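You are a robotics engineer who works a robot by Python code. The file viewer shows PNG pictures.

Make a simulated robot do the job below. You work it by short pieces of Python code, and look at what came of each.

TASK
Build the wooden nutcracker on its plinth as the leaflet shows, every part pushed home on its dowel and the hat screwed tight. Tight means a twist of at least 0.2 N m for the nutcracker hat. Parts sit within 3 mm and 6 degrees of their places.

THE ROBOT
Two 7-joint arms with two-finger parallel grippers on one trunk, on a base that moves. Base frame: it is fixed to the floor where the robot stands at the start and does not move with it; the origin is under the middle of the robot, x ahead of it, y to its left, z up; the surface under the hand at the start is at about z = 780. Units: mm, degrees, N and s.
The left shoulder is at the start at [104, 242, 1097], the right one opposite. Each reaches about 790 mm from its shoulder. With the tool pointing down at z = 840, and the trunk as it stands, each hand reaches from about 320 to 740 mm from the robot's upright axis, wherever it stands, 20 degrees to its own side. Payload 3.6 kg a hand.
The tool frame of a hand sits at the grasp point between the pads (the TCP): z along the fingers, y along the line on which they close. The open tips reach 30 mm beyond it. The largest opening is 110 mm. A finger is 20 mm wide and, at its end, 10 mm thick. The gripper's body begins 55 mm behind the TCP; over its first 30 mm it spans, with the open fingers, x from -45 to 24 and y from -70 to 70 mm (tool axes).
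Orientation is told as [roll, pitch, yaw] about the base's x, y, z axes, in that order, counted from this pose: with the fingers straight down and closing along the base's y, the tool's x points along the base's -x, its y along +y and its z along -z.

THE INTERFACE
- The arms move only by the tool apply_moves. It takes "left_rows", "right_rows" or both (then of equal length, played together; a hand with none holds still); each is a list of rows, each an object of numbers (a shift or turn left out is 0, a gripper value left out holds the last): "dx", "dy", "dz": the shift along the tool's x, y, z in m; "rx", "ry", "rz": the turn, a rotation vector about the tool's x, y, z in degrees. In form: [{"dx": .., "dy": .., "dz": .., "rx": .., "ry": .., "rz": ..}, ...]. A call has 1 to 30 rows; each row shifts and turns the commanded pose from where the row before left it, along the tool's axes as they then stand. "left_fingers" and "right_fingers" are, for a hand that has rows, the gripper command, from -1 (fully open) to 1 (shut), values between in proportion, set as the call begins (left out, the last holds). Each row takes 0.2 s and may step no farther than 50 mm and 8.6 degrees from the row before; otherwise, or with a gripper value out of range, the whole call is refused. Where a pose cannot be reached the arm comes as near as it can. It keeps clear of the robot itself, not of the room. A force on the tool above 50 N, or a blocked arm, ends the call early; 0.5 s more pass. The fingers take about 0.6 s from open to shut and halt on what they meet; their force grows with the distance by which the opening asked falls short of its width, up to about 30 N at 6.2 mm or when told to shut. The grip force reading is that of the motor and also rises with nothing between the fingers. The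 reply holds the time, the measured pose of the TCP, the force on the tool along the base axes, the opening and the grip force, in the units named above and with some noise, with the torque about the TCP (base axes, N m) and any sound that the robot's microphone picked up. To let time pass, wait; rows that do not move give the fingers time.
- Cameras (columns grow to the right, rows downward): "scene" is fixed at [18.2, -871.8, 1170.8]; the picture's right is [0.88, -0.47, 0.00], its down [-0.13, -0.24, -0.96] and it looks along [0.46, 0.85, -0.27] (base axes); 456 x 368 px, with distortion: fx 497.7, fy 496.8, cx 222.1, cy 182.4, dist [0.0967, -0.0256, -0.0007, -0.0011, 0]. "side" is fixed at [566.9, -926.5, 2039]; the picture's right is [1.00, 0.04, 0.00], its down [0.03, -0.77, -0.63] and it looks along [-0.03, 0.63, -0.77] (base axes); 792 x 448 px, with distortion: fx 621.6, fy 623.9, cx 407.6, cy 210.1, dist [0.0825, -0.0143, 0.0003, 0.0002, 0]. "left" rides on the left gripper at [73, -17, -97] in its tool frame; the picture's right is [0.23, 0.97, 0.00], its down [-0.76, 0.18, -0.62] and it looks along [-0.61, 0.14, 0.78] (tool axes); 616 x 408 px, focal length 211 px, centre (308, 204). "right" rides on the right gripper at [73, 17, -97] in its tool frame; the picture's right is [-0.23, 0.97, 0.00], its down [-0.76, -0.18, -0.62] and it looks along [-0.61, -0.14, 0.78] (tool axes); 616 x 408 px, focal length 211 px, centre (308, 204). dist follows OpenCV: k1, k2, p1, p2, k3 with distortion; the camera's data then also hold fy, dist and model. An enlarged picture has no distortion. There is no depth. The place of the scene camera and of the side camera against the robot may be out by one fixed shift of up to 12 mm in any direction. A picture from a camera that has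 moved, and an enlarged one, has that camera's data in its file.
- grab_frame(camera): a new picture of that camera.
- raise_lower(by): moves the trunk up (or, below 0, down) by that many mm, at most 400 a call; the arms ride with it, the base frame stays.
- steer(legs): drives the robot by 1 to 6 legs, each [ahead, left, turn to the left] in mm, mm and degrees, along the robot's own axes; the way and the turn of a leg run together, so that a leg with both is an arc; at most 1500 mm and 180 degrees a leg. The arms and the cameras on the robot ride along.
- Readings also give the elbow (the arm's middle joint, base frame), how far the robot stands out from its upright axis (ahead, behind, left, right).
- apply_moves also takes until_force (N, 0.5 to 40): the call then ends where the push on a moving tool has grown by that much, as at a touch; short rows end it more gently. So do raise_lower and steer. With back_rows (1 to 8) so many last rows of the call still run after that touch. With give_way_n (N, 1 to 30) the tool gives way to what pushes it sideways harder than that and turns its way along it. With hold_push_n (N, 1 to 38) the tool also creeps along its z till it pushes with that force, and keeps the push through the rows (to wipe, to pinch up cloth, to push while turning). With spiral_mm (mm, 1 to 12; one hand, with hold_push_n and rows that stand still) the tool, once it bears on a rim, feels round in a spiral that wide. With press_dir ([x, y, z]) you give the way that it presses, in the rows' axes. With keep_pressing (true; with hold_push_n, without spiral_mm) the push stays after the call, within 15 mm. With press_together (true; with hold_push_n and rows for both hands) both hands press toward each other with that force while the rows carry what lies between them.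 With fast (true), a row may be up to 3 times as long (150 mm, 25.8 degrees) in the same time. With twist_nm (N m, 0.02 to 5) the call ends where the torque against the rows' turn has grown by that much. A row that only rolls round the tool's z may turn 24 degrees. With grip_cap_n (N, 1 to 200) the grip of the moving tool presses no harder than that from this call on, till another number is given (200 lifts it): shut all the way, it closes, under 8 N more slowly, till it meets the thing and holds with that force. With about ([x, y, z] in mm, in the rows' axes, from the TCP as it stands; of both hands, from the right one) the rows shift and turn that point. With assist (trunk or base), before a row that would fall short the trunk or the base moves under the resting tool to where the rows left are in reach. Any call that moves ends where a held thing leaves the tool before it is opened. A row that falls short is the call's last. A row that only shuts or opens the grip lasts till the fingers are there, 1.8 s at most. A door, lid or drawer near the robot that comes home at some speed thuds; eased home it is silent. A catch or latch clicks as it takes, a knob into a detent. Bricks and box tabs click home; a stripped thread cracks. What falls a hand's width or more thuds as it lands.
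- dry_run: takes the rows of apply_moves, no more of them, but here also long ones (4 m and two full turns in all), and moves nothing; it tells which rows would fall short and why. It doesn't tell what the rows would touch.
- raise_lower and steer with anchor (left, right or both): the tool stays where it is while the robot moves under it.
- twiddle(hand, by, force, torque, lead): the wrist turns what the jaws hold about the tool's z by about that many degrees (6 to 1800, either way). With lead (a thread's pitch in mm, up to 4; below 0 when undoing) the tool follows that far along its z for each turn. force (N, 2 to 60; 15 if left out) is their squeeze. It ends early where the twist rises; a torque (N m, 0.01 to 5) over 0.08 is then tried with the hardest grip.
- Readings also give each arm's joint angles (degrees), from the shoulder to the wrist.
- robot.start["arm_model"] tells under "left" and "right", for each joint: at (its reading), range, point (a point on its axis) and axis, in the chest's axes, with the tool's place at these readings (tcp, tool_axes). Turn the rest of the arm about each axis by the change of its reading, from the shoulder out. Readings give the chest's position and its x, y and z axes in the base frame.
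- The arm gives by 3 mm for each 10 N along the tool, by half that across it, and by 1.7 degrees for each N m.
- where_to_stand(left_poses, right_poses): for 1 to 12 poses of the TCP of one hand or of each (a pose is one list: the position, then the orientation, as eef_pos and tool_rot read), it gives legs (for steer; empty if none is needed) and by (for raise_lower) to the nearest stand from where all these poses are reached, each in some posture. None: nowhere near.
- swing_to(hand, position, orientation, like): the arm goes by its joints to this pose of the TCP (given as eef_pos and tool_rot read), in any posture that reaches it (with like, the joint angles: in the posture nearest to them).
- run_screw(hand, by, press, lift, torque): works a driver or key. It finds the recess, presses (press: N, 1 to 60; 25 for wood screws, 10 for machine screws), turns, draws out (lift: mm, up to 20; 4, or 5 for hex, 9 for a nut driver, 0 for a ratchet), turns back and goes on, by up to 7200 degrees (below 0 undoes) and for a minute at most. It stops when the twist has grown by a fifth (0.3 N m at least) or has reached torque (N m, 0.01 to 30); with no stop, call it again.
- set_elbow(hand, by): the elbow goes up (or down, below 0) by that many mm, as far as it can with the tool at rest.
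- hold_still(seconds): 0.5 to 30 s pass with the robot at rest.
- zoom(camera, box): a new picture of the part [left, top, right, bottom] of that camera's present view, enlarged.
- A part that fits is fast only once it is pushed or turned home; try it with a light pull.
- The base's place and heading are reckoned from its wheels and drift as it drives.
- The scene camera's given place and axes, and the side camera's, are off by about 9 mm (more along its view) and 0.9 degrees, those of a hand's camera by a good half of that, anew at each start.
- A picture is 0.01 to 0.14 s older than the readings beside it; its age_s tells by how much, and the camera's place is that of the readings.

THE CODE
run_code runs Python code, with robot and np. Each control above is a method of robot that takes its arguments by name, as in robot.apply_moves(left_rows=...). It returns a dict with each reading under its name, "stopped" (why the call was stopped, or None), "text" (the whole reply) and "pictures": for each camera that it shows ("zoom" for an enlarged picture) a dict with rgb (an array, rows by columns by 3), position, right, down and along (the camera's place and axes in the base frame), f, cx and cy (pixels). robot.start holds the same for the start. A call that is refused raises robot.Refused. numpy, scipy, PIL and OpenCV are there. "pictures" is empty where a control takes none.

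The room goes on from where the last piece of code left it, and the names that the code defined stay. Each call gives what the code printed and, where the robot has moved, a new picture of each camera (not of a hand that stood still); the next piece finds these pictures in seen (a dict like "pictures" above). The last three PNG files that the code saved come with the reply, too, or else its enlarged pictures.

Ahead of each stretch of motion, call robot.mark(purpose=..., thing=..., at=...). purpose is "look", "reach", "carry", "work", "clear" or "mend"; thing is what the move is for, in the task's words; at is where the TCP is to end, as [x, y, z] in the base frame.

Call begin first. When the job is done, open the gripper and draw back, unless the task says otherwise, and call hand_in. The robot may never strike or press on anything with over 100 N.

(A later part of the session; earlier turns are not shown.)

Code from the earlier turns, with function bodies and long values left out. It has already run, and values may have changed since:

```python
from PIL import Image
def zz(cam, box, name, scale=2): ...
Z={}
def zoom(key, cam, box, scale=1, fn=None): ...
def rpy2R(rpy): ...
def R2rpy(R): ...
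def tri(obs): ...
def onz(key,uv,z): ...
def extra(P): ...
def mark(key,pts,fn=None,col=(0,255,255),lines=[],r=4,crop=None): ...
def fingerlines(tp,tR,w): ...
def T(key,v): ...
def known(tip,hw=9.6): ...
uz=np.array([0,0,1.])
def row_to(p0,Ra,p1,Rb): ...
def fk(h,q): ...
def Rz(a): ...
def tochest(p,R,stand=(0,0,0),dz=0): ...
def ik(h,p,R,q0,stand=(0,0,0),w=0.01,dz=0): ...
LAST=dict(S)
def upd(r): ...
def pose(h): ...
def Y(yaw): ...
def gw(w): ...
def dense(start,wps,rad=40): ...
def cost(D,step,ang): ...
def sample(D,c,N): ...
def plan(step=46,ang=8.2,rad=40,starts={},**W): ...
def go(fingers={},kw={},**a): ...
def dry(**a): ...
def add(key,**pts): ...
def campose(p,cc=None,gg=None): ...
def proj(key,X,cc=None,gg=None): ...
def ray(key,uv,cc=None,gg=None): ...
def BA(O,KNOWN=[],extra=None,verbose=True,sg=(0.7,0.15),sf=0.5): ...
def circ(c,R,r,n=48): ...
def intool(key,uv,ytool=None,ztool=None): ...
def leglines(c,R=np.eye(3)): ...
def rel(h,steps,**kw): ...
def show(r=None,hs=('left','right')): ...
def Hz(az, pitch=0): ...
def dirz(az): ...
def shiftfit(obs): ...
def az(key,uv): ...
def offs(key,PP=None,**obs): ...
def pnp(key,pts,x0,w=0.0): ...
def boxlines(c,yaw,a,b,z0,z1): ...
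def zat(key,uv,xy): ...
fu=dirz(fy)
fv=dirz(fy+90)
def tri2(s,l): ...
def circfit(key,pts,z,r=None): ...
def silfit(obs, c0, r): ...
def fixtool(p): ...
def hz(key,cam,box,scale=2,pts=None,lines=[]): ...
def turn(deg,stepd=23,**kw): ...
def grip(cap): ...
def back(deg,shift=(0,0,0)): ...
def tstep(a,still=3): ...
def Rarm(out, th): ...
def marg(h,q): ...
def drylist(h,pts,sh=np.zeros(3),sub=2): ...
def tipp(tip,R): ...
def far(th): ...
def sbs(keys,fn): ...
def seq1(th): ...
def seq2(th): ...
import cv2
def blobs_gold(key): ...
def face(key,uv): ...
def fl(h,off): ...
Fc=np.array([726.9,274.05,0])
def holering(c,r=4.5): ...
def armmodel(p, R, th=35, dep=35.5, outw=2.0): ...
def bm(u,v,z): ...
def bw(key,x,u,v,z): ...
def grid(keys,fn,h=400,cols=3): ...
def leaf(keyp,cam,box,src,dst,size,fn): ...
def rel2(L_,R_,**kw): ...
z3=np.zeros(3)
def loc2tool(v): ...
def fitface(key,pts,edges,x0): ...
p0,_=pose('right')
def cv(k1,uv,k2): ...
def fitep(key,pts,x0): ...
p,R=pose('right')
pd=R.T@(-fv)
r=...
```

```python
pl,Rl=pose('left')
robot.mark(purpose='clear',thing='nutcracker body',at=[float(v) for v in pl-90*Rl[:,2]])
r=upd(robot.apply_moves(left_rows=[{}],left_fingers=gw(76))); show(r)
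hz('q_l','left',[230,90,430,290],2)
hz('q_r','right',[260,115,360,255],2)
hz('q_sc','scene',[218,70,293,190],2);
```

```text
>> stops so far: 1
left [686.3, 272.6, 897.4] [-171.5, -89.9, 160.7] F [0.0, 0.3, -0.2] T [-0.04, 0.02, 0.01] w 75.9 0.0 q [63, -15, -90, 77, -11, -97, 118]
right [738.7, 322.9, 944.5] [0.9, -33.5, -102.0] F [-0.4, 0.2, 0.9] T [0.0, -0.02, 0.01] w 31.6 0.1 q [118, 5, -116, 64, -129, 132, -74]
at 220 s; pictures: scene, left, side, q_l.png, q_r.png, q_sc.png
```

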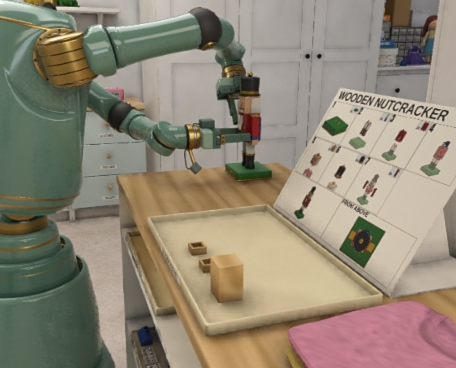

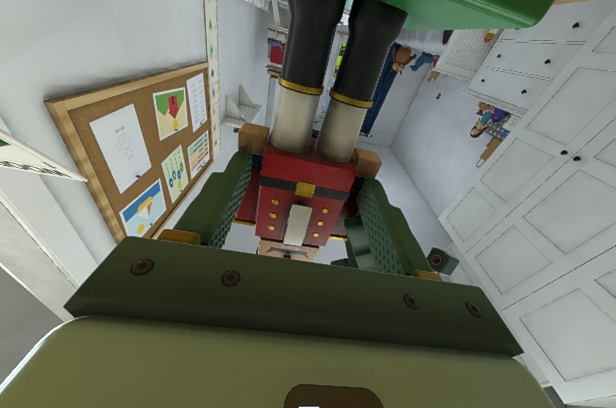

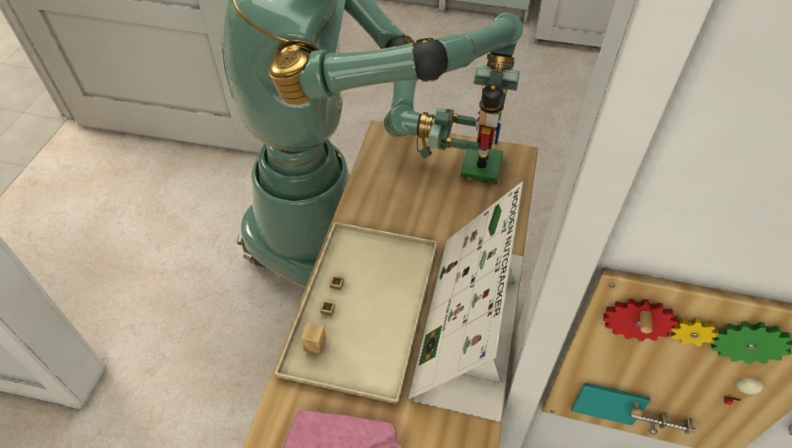

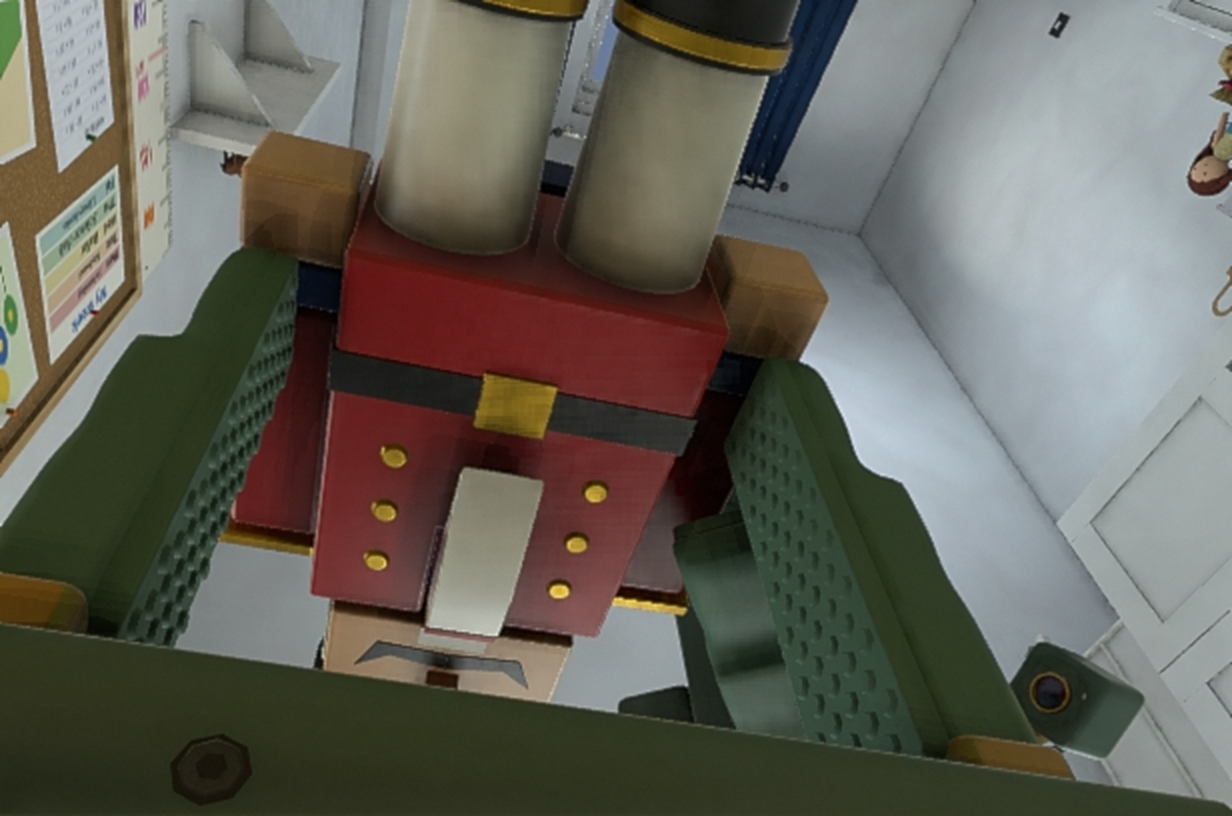

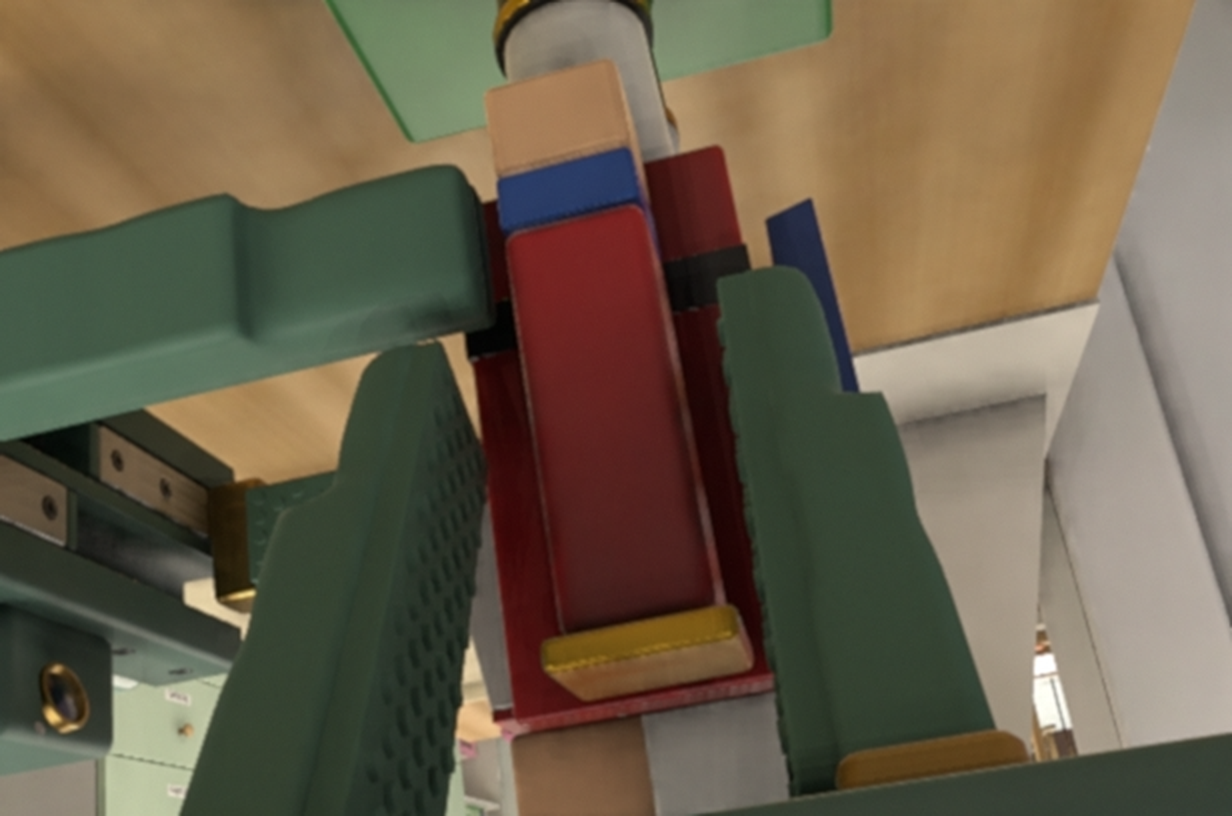

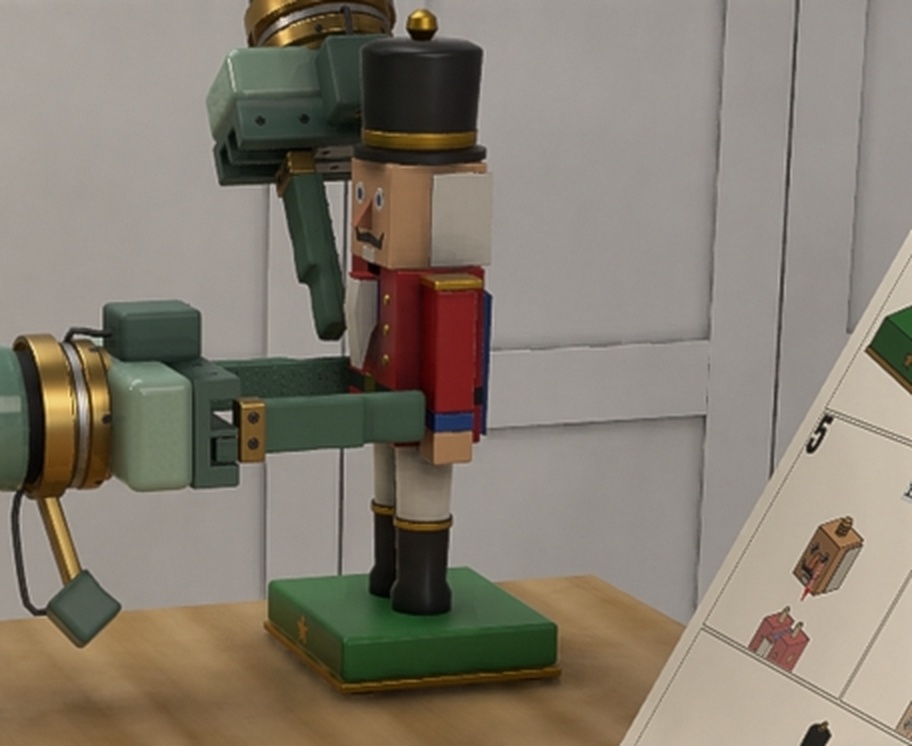

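```python
hz('t1','left',[262,125,362,185],2)
hz('t2','side',[465,100,515,155],2)
hz('t3','scene',[335,212,395,278],2);
```

```text
at 220 s; pictures: t1.png, t2.png, t3.png
```

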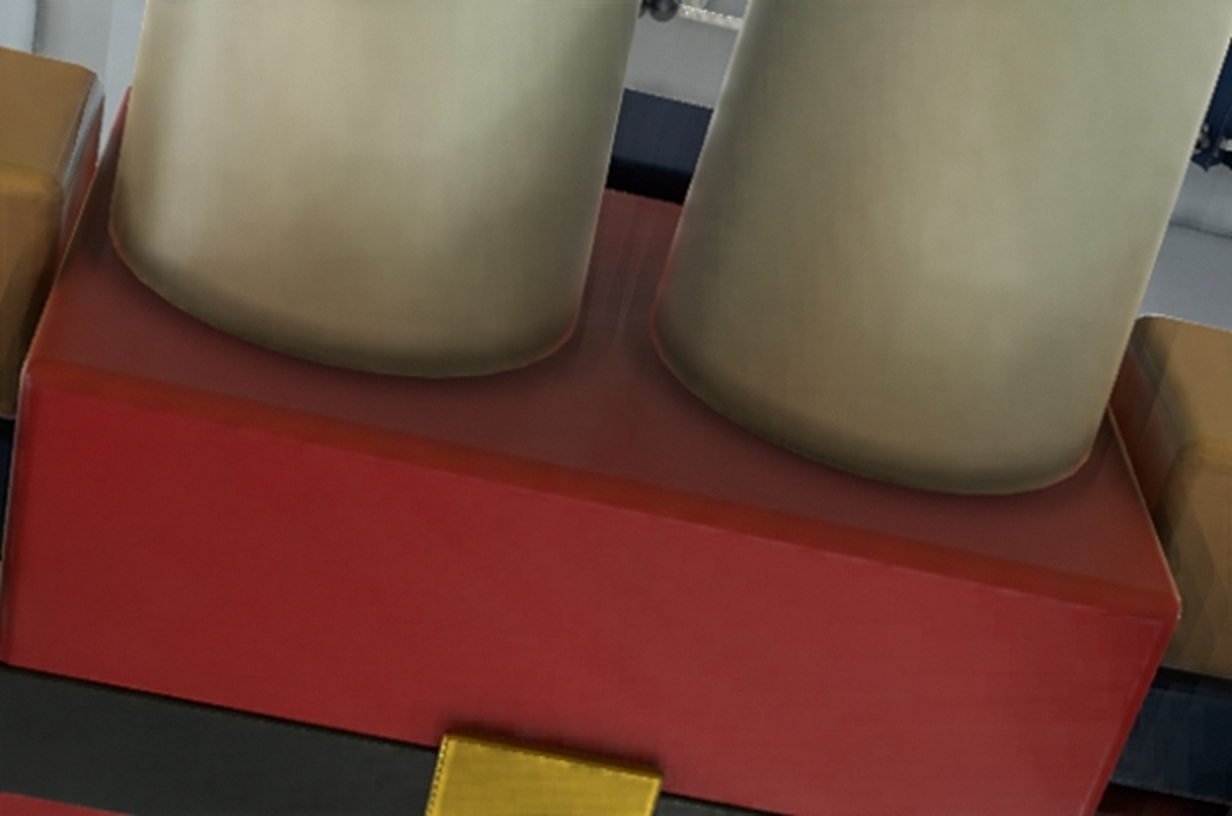

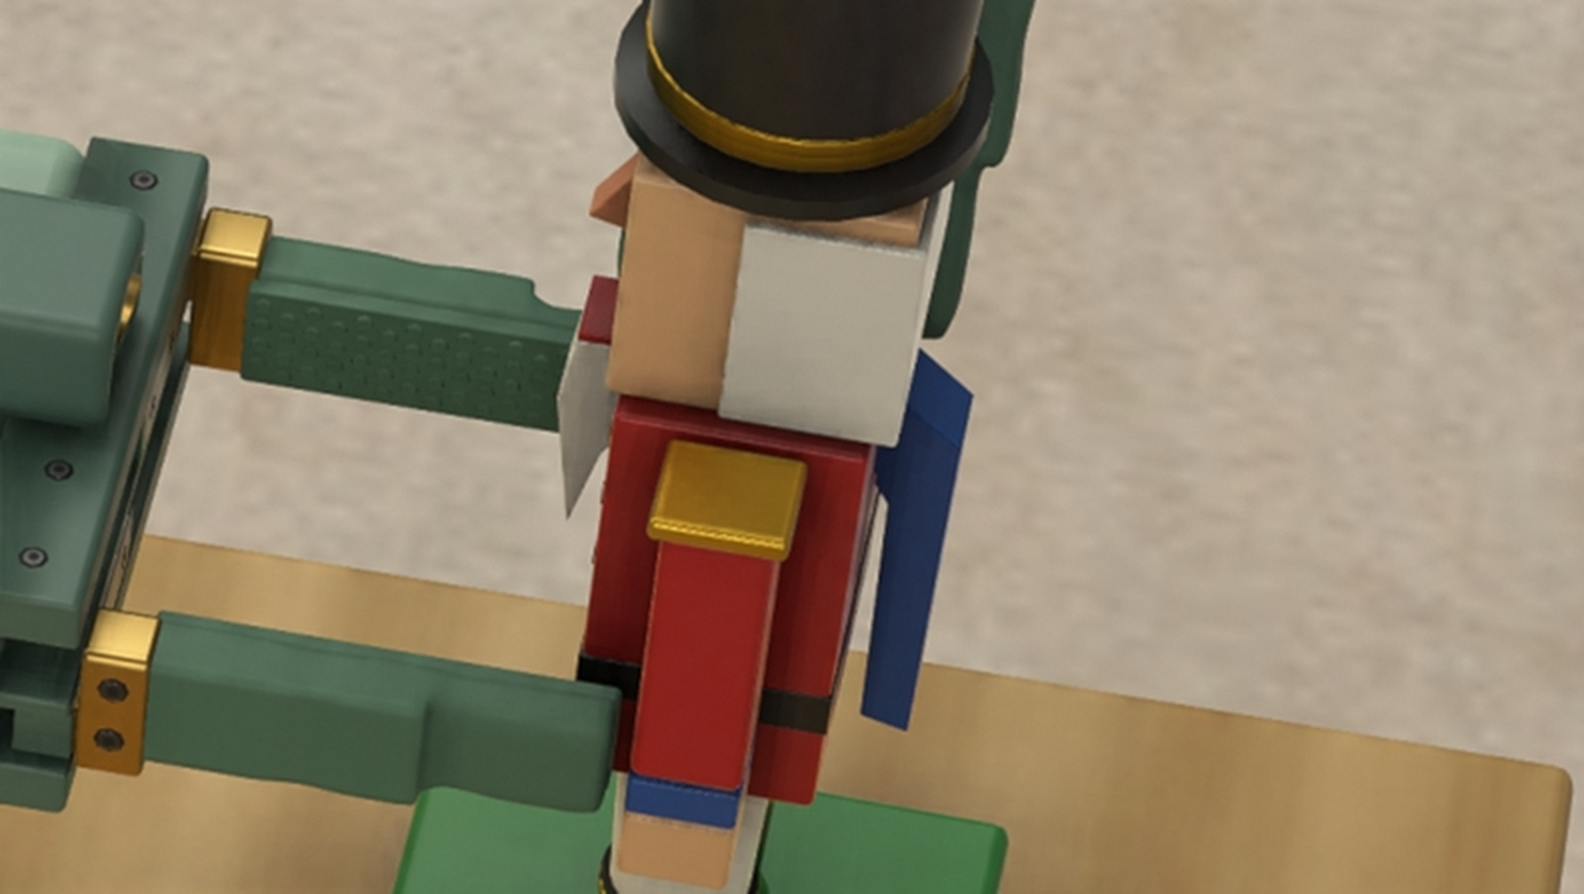

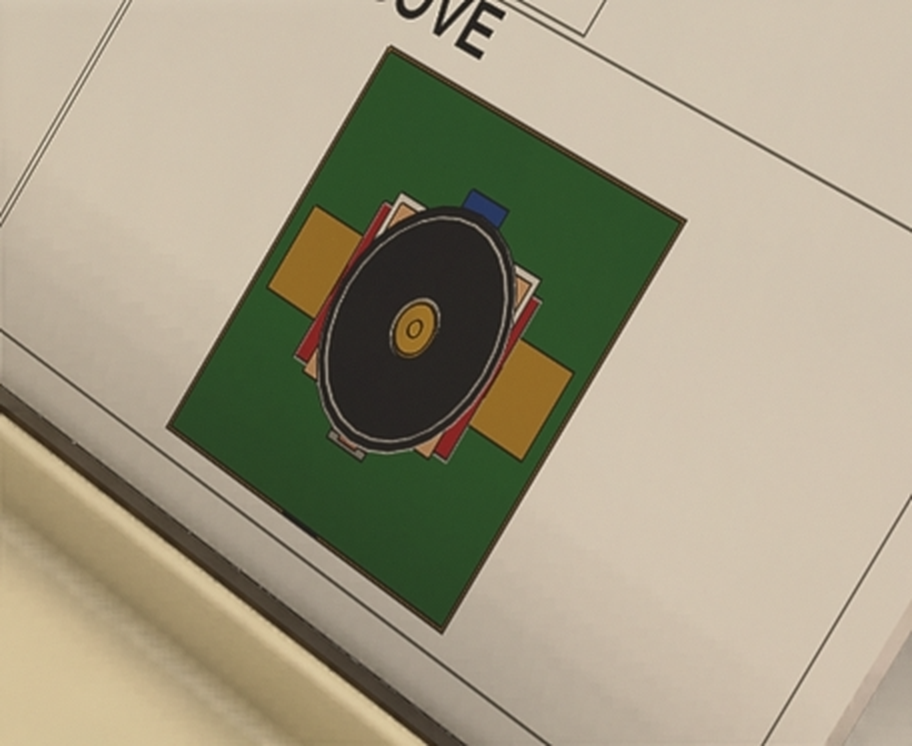

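```python
src=np.float32([(390,45),(686,220),(443,634),(166,427)]); dst=np.float32([(-55,50),(55,50),(55,-50),(-55,-50)])
H=cv2.getPerspectiveTransform(src,dst)
def hh(uv): q=H@np.array([*uv,1.]); return q[:2]/q[2]
for n,uv in dict(lev_b1=(473,188),lev_b2=(509,210),beard1=(327,437),beard2=(361,461),body_bl=(386,201),body_br=(544,301),body_fl=(293,357),body_fr=(445,463),ep_l1=(316,205),ep_l2=(267,288),ep_r1=(574,374),ep_r2=(521,461),knob=(414,328)).items(): print(n,hh(uv))
# real: rays of the side camera cut with planes v=const of the figure
def onv(key,uv,Fc_,v):
    c,d=ray(key,uv); t=((Fc_+v*fv-c)@fv)/(d@fv); X=c+t*d; return np.array([(X-Fc_)@fu,v,X[2]])
for dv in(0,-1):
  F_=Fc+dv*fv
  print('dv',dv)
  for n,uv,v in[('body back top',(864,462),-30),('body front top',(613,420),-30),('body back bot',(812,805),-30),('lever back far',(973,395),6),('lever back near',(961,450),-6),('lever bot back',(907,731),-6),('lever bot front',(861,713),-6),('beard fore',(557,398),-6),('beard tip',(567,519),-6),('jaw front top',(579,340),-6)]: print(n,onv('t2',uv,F_,v))
T_=np.array([[7,0,420],[0,-7,400],[0,0,1.]])@H
im=np.array(Image.open('t3.png')); Image.fromarray(cv2.warpPerspective(im,T_,(840,800),flags=cv2.INTER_CUBIC)).save('c1.png')
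```

```text
lev_b1 [-6.78 32.37]
lev_b2 [ 6.74 32.41]
beard1 [ -6.76 -30.59]
beard2 [  6.54 -30.54]
body_bl [-29.3   19.78]
body_br [30.51 19.88]
body_fl [-29.73 -20.51]
body_fr [ 29.47 -20.46]
ep_l1 [-49.09  10.57]
ep_l2 [-49.19 -11.11]
ep_r1 [49.48 10.36]
ep_r2 [ 48.98 -10.97]
knob [-0.35 -0.23]
dv 0
body back top [ 20.84 -30.   954.46]
body front top [-18.29 -30.   954.47]
body back bot [ 21.26 -30.   879.89]
lever back far [ 34.7    6.   939.06]
lever back near [ 34.58  -6.   938.2 ]
lever bot back [ 33.57  -6.   876.28]
lever bot front [ 25.82  -6.   878.51]
beard fore [-29.18  -6.   934.99]
beard tip [-25.17  -6.   909.75]
jaw front top [-26.9  -6.  947.8]
dv -1
body back top [ 20.88 -30.   955.39]
body front top [-18.22 -30.   955.39]
body back bot [ 21.3  -30.   880.88]
lever back far [ 34.73   6.   939.97]
lever back near [ 34.61  -6.   939.12]
lever bot back [ 33.59  -6.   877.25]
lever bot front [ 25.85  -6.   879.48]
beard fore [-29.1   -6.   935.91]
beard tip [-25.09  -6.   910.69]
jaw front top [-26.82  -6.   948.71]
at 220 s; pictures: c1.png
```

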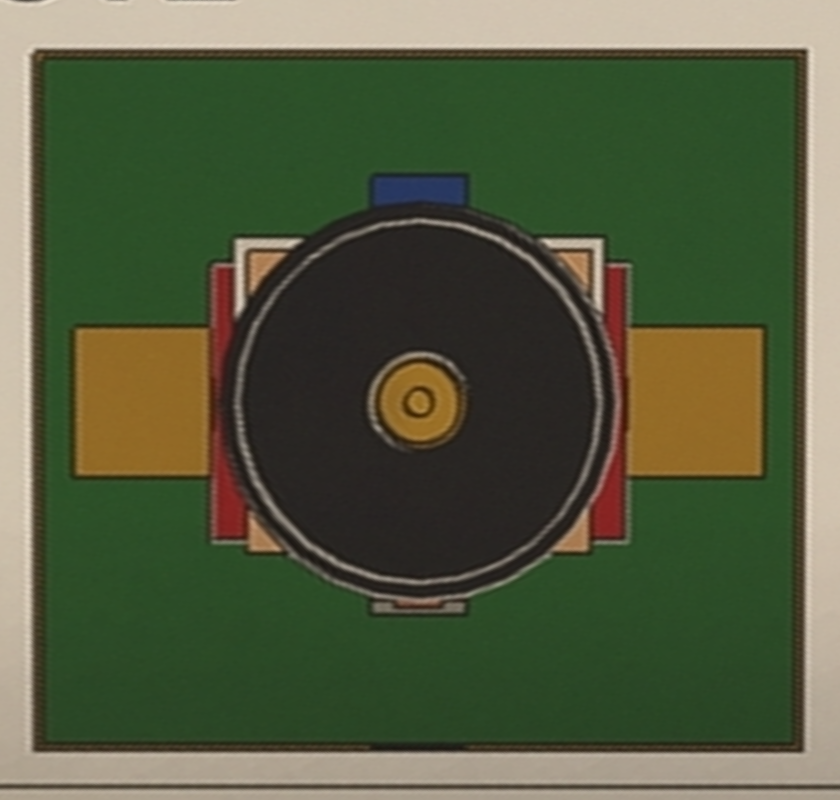

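```python
pl,Rl=pose('left'); pr_,Rr_=pose('right')
WLb=[(pl-50*Rl[:,2],Rl),(pl-125*Rl[:,2]+[0,0,25],Rl)]
WRb=[(pr_-60*Rr_[:,2],Rr_),(pr_-110*Rr_[:,2]+[-60,0,60],Rr_)]
dry(left=WLb,right=WRb,rad=25); print(WLb[-1][0],WRb[-1][0])
```

```text
6 every row is in reach
[563.51 296.02 922.18] [ 689.63  382.64 1096.22]
at 220 s; pictures: scene, side
```

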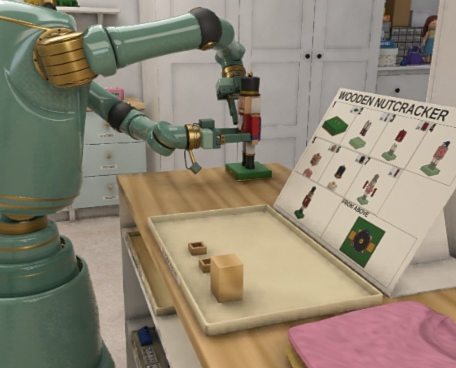

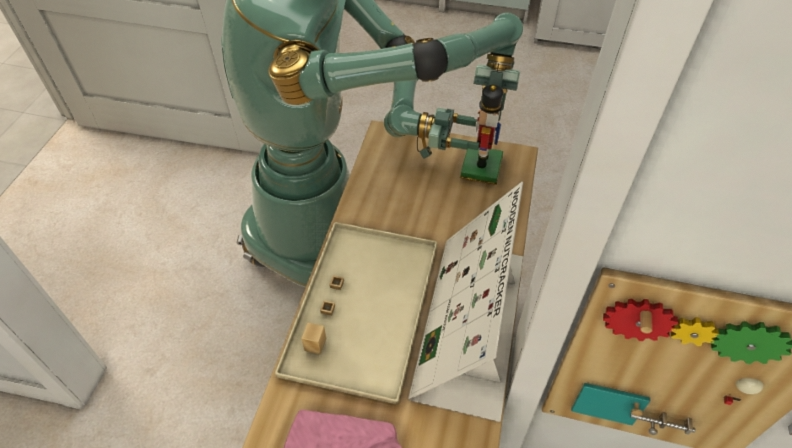

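```python
hz('u_sd','side',[465,75,515,125],1); hz('u_sc','scene',[230,68,270,108],1)
def goldc(key,box):
    im=Z[key]['rgb'].astype(float); m=((im[...,0]-im[...,2]>55)&(im[...,1]>0.55*im[...,0])).astype(np.uint8)
    mm=np.zeros_like(m); mm[box[1]:box[3],box[0]:box[2]]=m[box[1]:box[3],box[0]:box[2]]
    ys,xs=np.nonzero(mm); return xs.min(),xs.max(),ys.min(),ys.max()
sbs(['u_sd','u_sc'],'c1.png')
```

```text
at 220 s; pictures: u_sd.png, u_sc.png, c1.png
```

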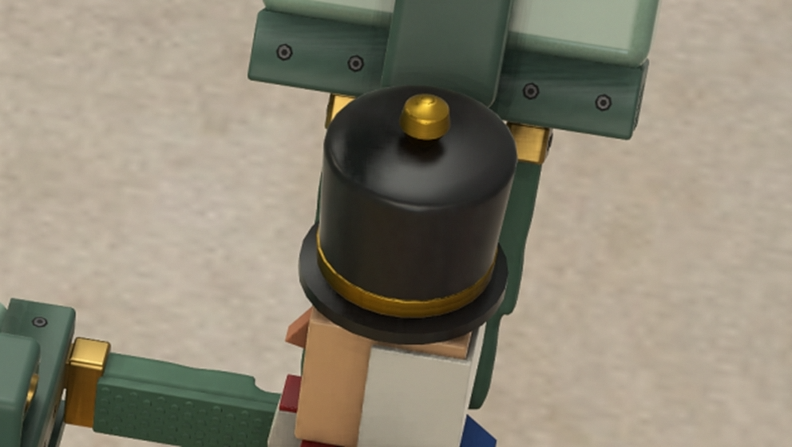

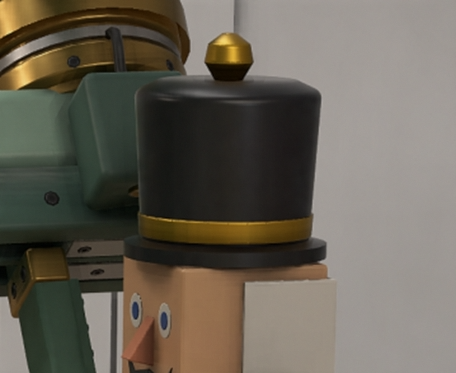

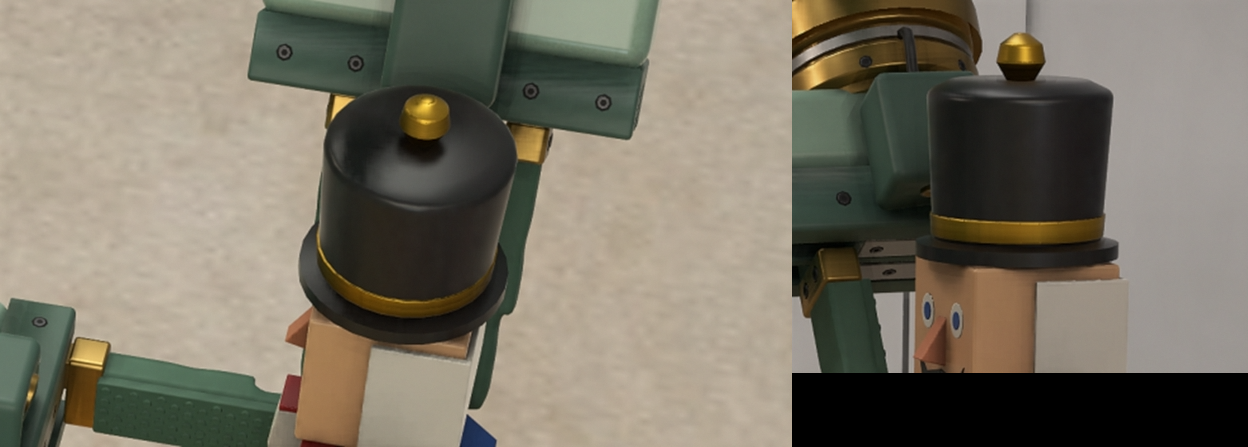

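```python
Kn=tri({'u_sd':(428,98),'u_sc':(229,32)}); print('knob top',Kn)
KR=Kn-np.array([0.2,6.2,0]); Rv=Y(-101)
pl,Rl=pose('left'); pr_,Rr_=pose('right')
W1=[(pr_-62*Rr_[:,2],Rr_)]
W3=[tipp(KR*[1,1,0]+68*fv+[0,0,1068],Rarm(fv,12)),tipp(KR+15*fv+[0,0,20],Rv),tipp(KR+[0,0,7],Rv)]
dry(right=W1+W3,rad=22)
if abs(Kn[2]-1060)<4 and np.linalg.norm(Kn[:2]-[728,273])<4:
    robot.mark(purpose='clear',thing='second arm and nutcracker body',at=[float(v) for v in W1[0][0]])
    r=go(left=WLb,right=W1,rad=25)
    robot.mark(purpose='reach',thing='nutcracker hat',at=[float(v) for v in W3[-1][0]])
    r=go(right=W3,rad=22,fingers={'right':gw(1)})
    hz('v_sc','scene',[218,50,293,190],2); hz('v_sd','side',[455,60,535,150],2); hz('v_l','left',[200,60,420,260],2)
```

```text
knob top [ 728.32  272.34 1062.63]
8 every row is in reach
  >> stops so far: 1
left [562.8, 293.9, 921.4] [-162.3, -89.7, 151.9] F [-0.5, -0.1, -0.9] T [0.02, 0.02, -0.01] w 75.9 0.0 q [46, -13, -90, 99, -20, -112, 108]
right [744.8, 356.9, 997.4] [0.7, -33.4, -102.0] F [0.3, -0.6, 0.1] T [-0.02, -0.02, 0.0] w 31.6 0.0 q [123, -3, -120, 54, -126, 138, -84]
  >> stops so far: 1
right [729.7, 266.0, 1098.0] [0.0, 0.0, -100.7] F [-0.6, 0.9, 0.3] T [0.01, 0.03, -0.04] w 0.1 23.8 q [129, 31, -96, 76, -116, 128, -79]
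at 224 s; pictures: scene, right, left, side, v_sc.png, v_sd.png, v_l.png
```

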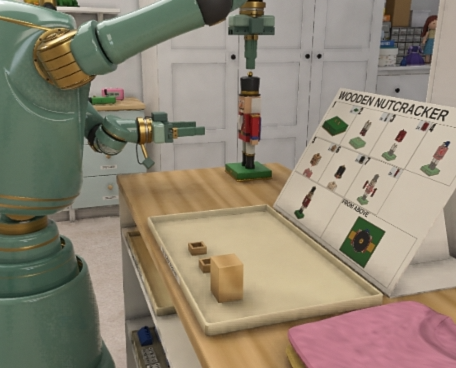

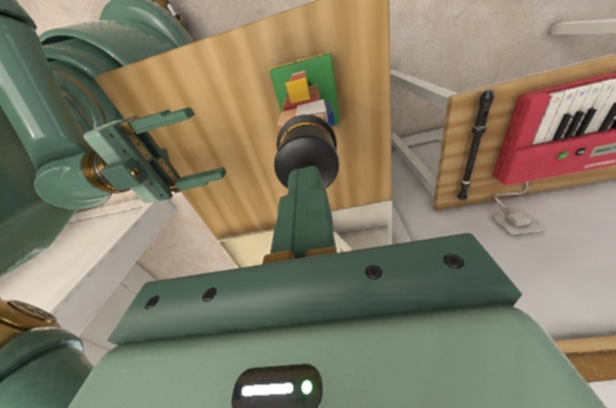

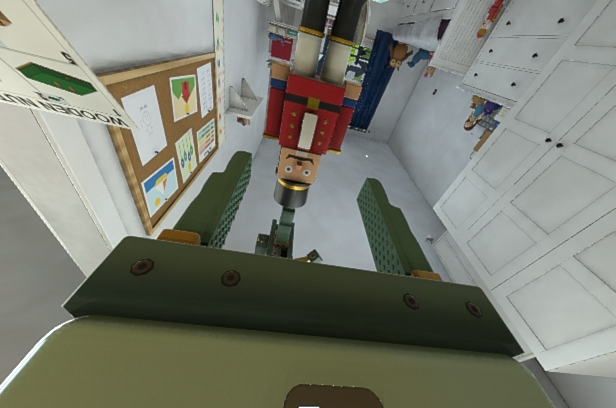

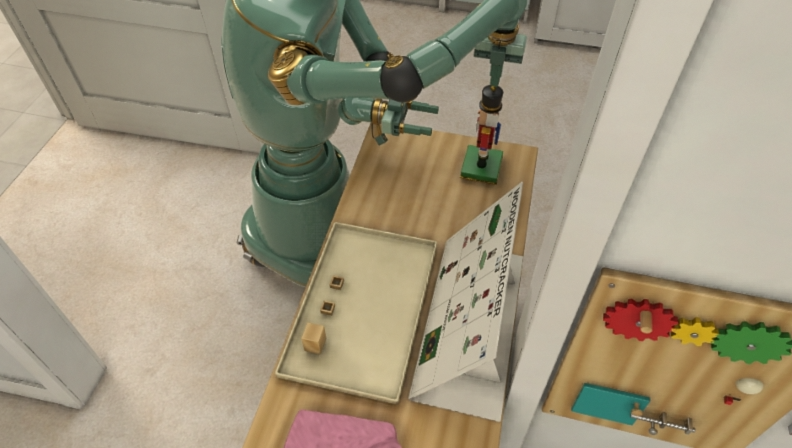

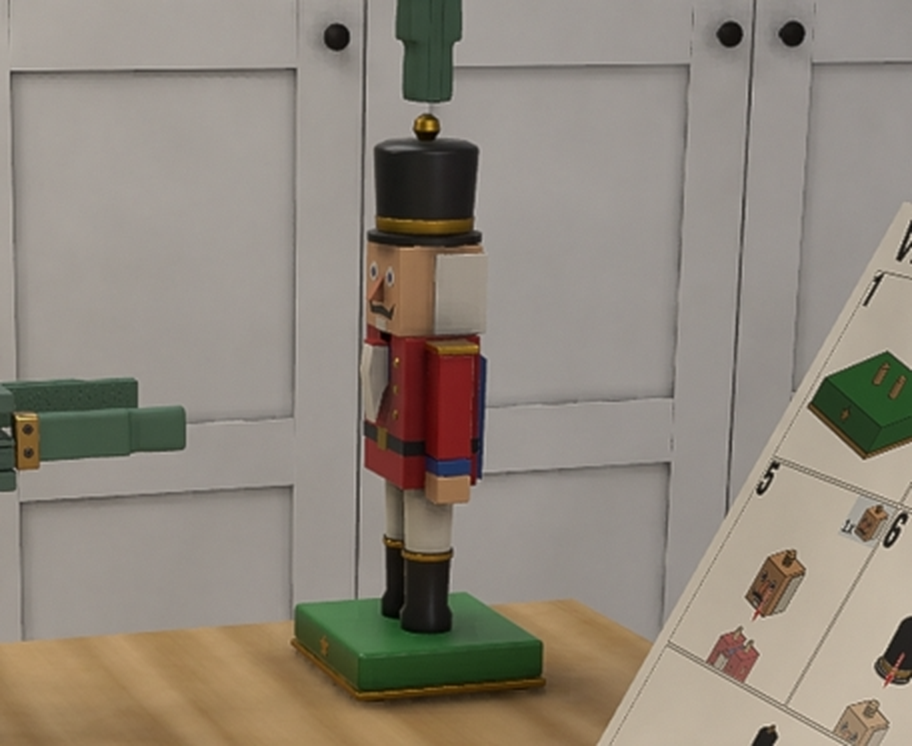

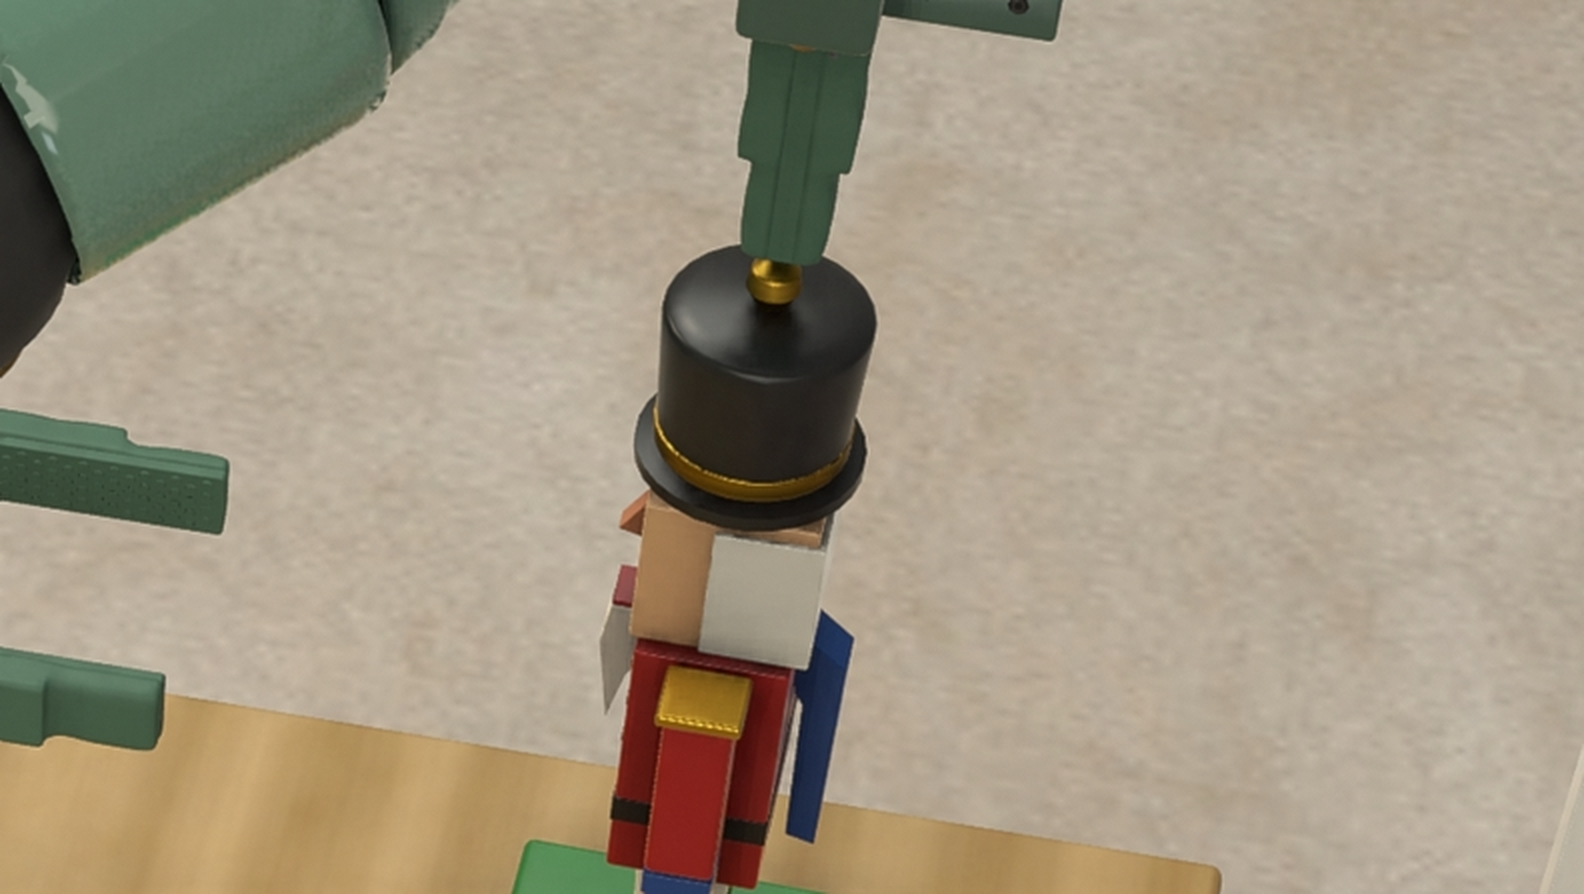

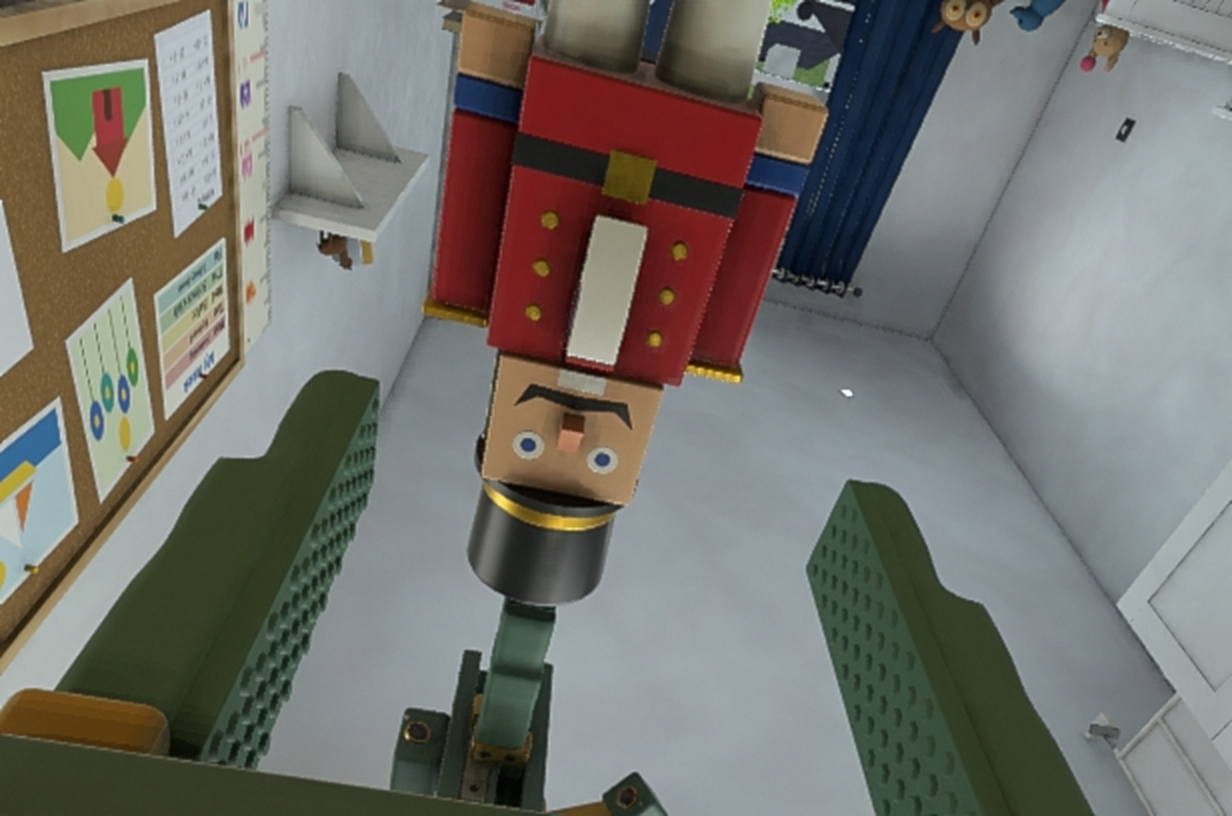

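```python
robot.mark(purpose='work',thing='nutcracker head and body: last press home through the hat',at=[728.5,266,1092])
r=rel('right',[[-0.8,0,-4]]+[[0,-0.06,-2]]*12+[[0,0,10],[0,0,14]],until_force=30,back_rows=2)
hz('w_sc','scene',[218,50,293,190],2); hz('w_l','left',[200,60,420,260],2)
sbs(['v_sc','w_sc'],'c1.png')
```

```text
>> a touch in row 11; it went on from row 14
  >> stops so far: 1
right [727.8, 266.8, 1115.2] [0.1, 0.1, -100.8] F [-0.2, -0.6, -0.2] T [0.0, 0.01, 0.02] w 0.1 23.1 q [131, 30, -97, 75, -115, 129, -80]
at 227 s; pictures: scene, right, side, w_sc.png, w_l.png, c1.png
```

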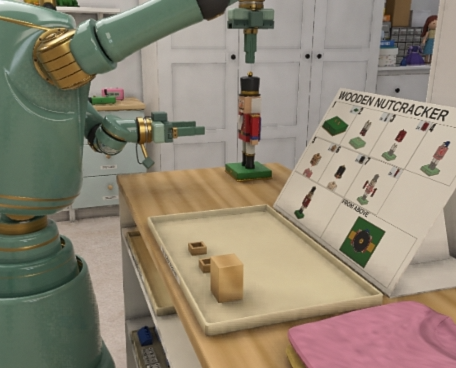

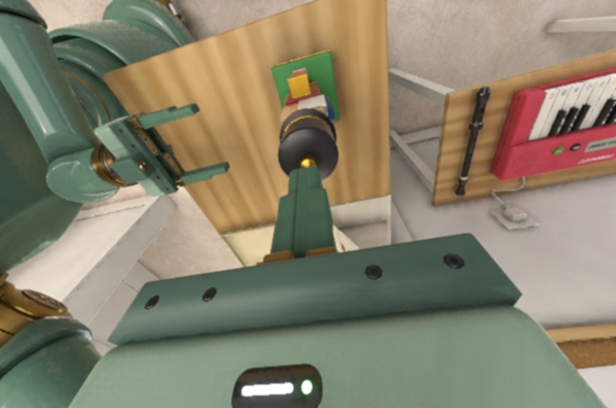

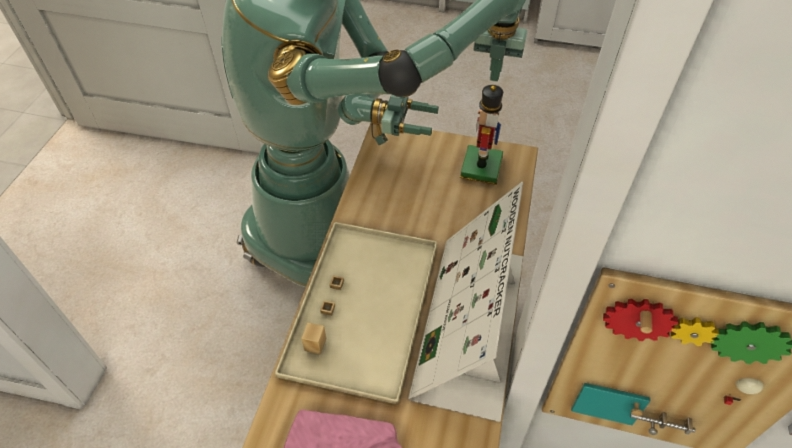

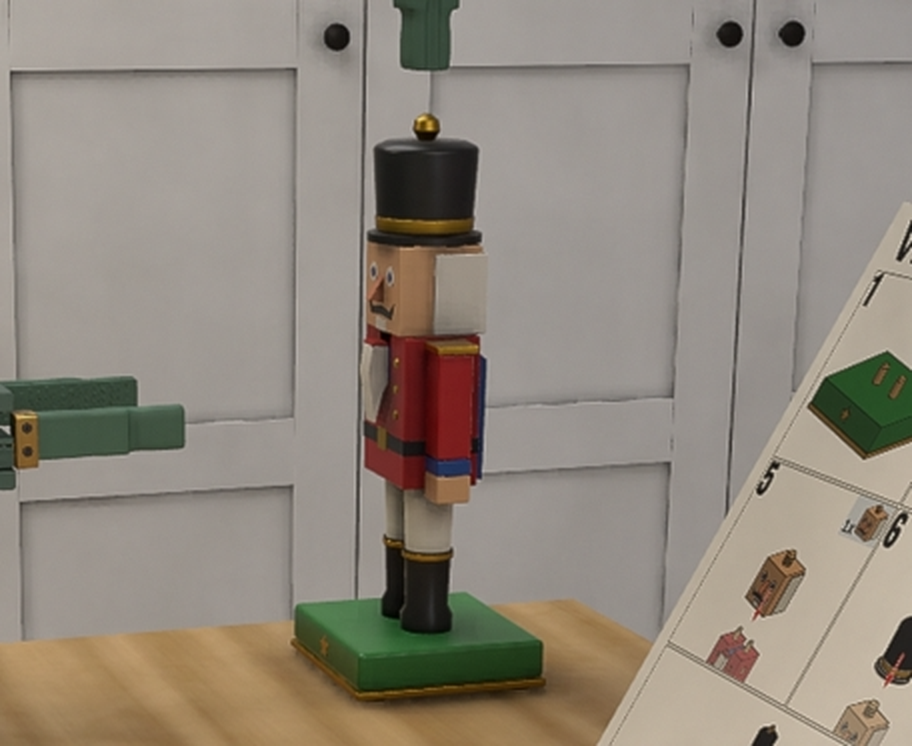

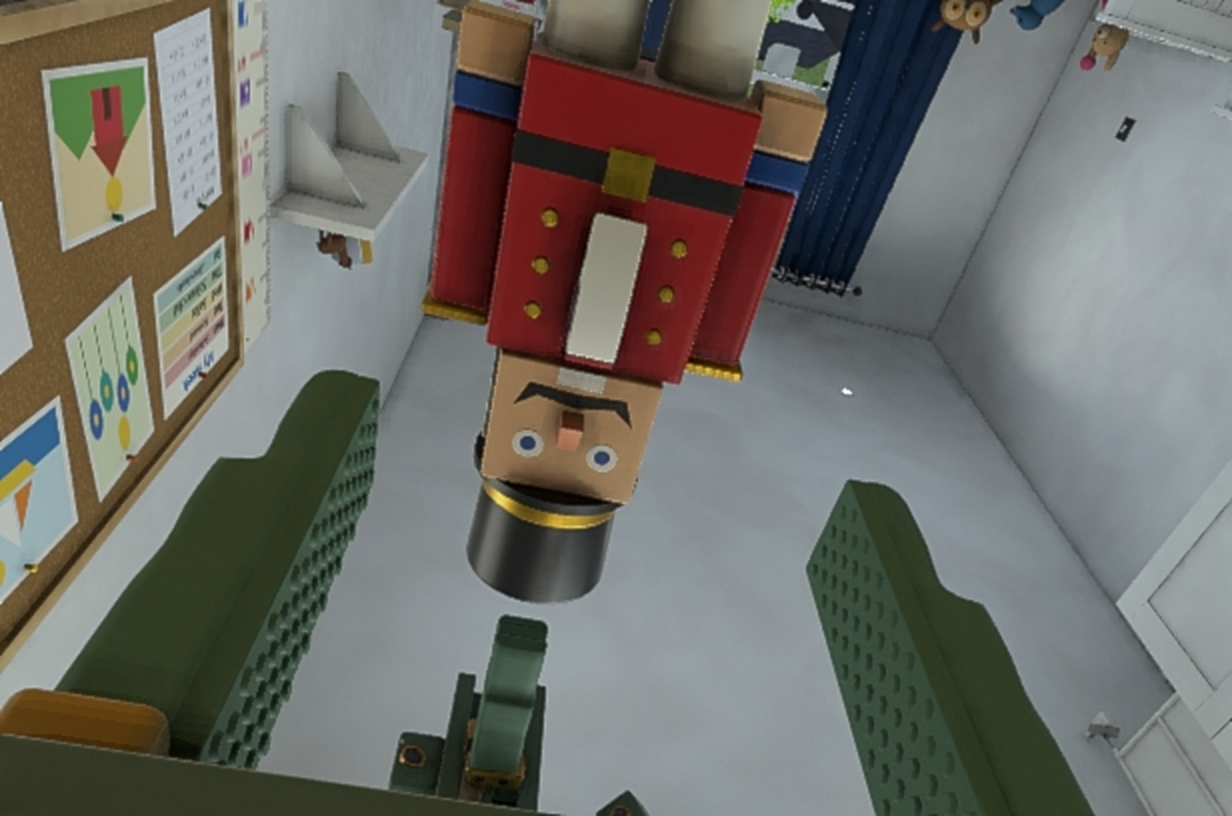

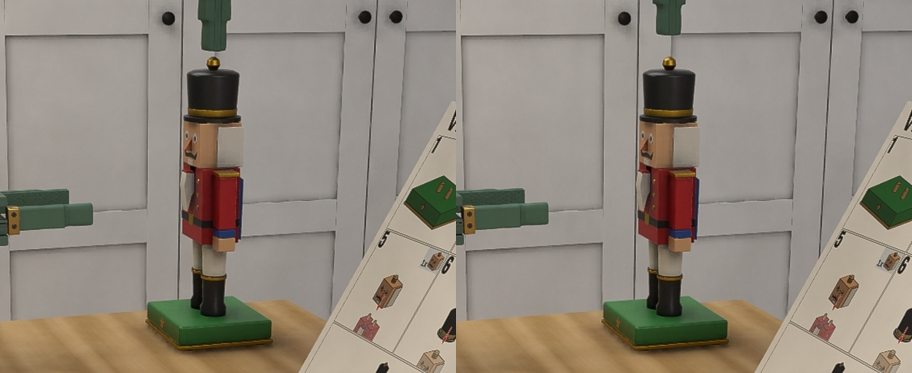

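```python
p,R=pose('right'); Wc=[(p+[-25,-15,20],R),(np.array([600,175,1140.]),R)]
dry(right=Wc,rad=25)
robot.mark(purpose='clear',thing='nutcracker',at=[600,175,1140])
r=go(right=Wc,rad=25,fingers={'right':gw(80)})
hz('f_sc','scene',[212,66,290,188],2); hz('f_sd','side',[445,78,535,188],2); hz('f_l','left',[240,0,390,215],2)
```

```text
6 every row is in reach
  >> stops so far: 1
right [601.1, 173.9, 1140.3] [0.1, 0.1, -100.8] F [0.1, -0.6, -0.4] T [0.01, 0.03, 0.0] w 79.6 0.0 q [144, 56, -98, 105, -114, 138, -80]
at 229 s; pictures: scene, right, side, f_sc.png, f_sd.png, f_l.png
```

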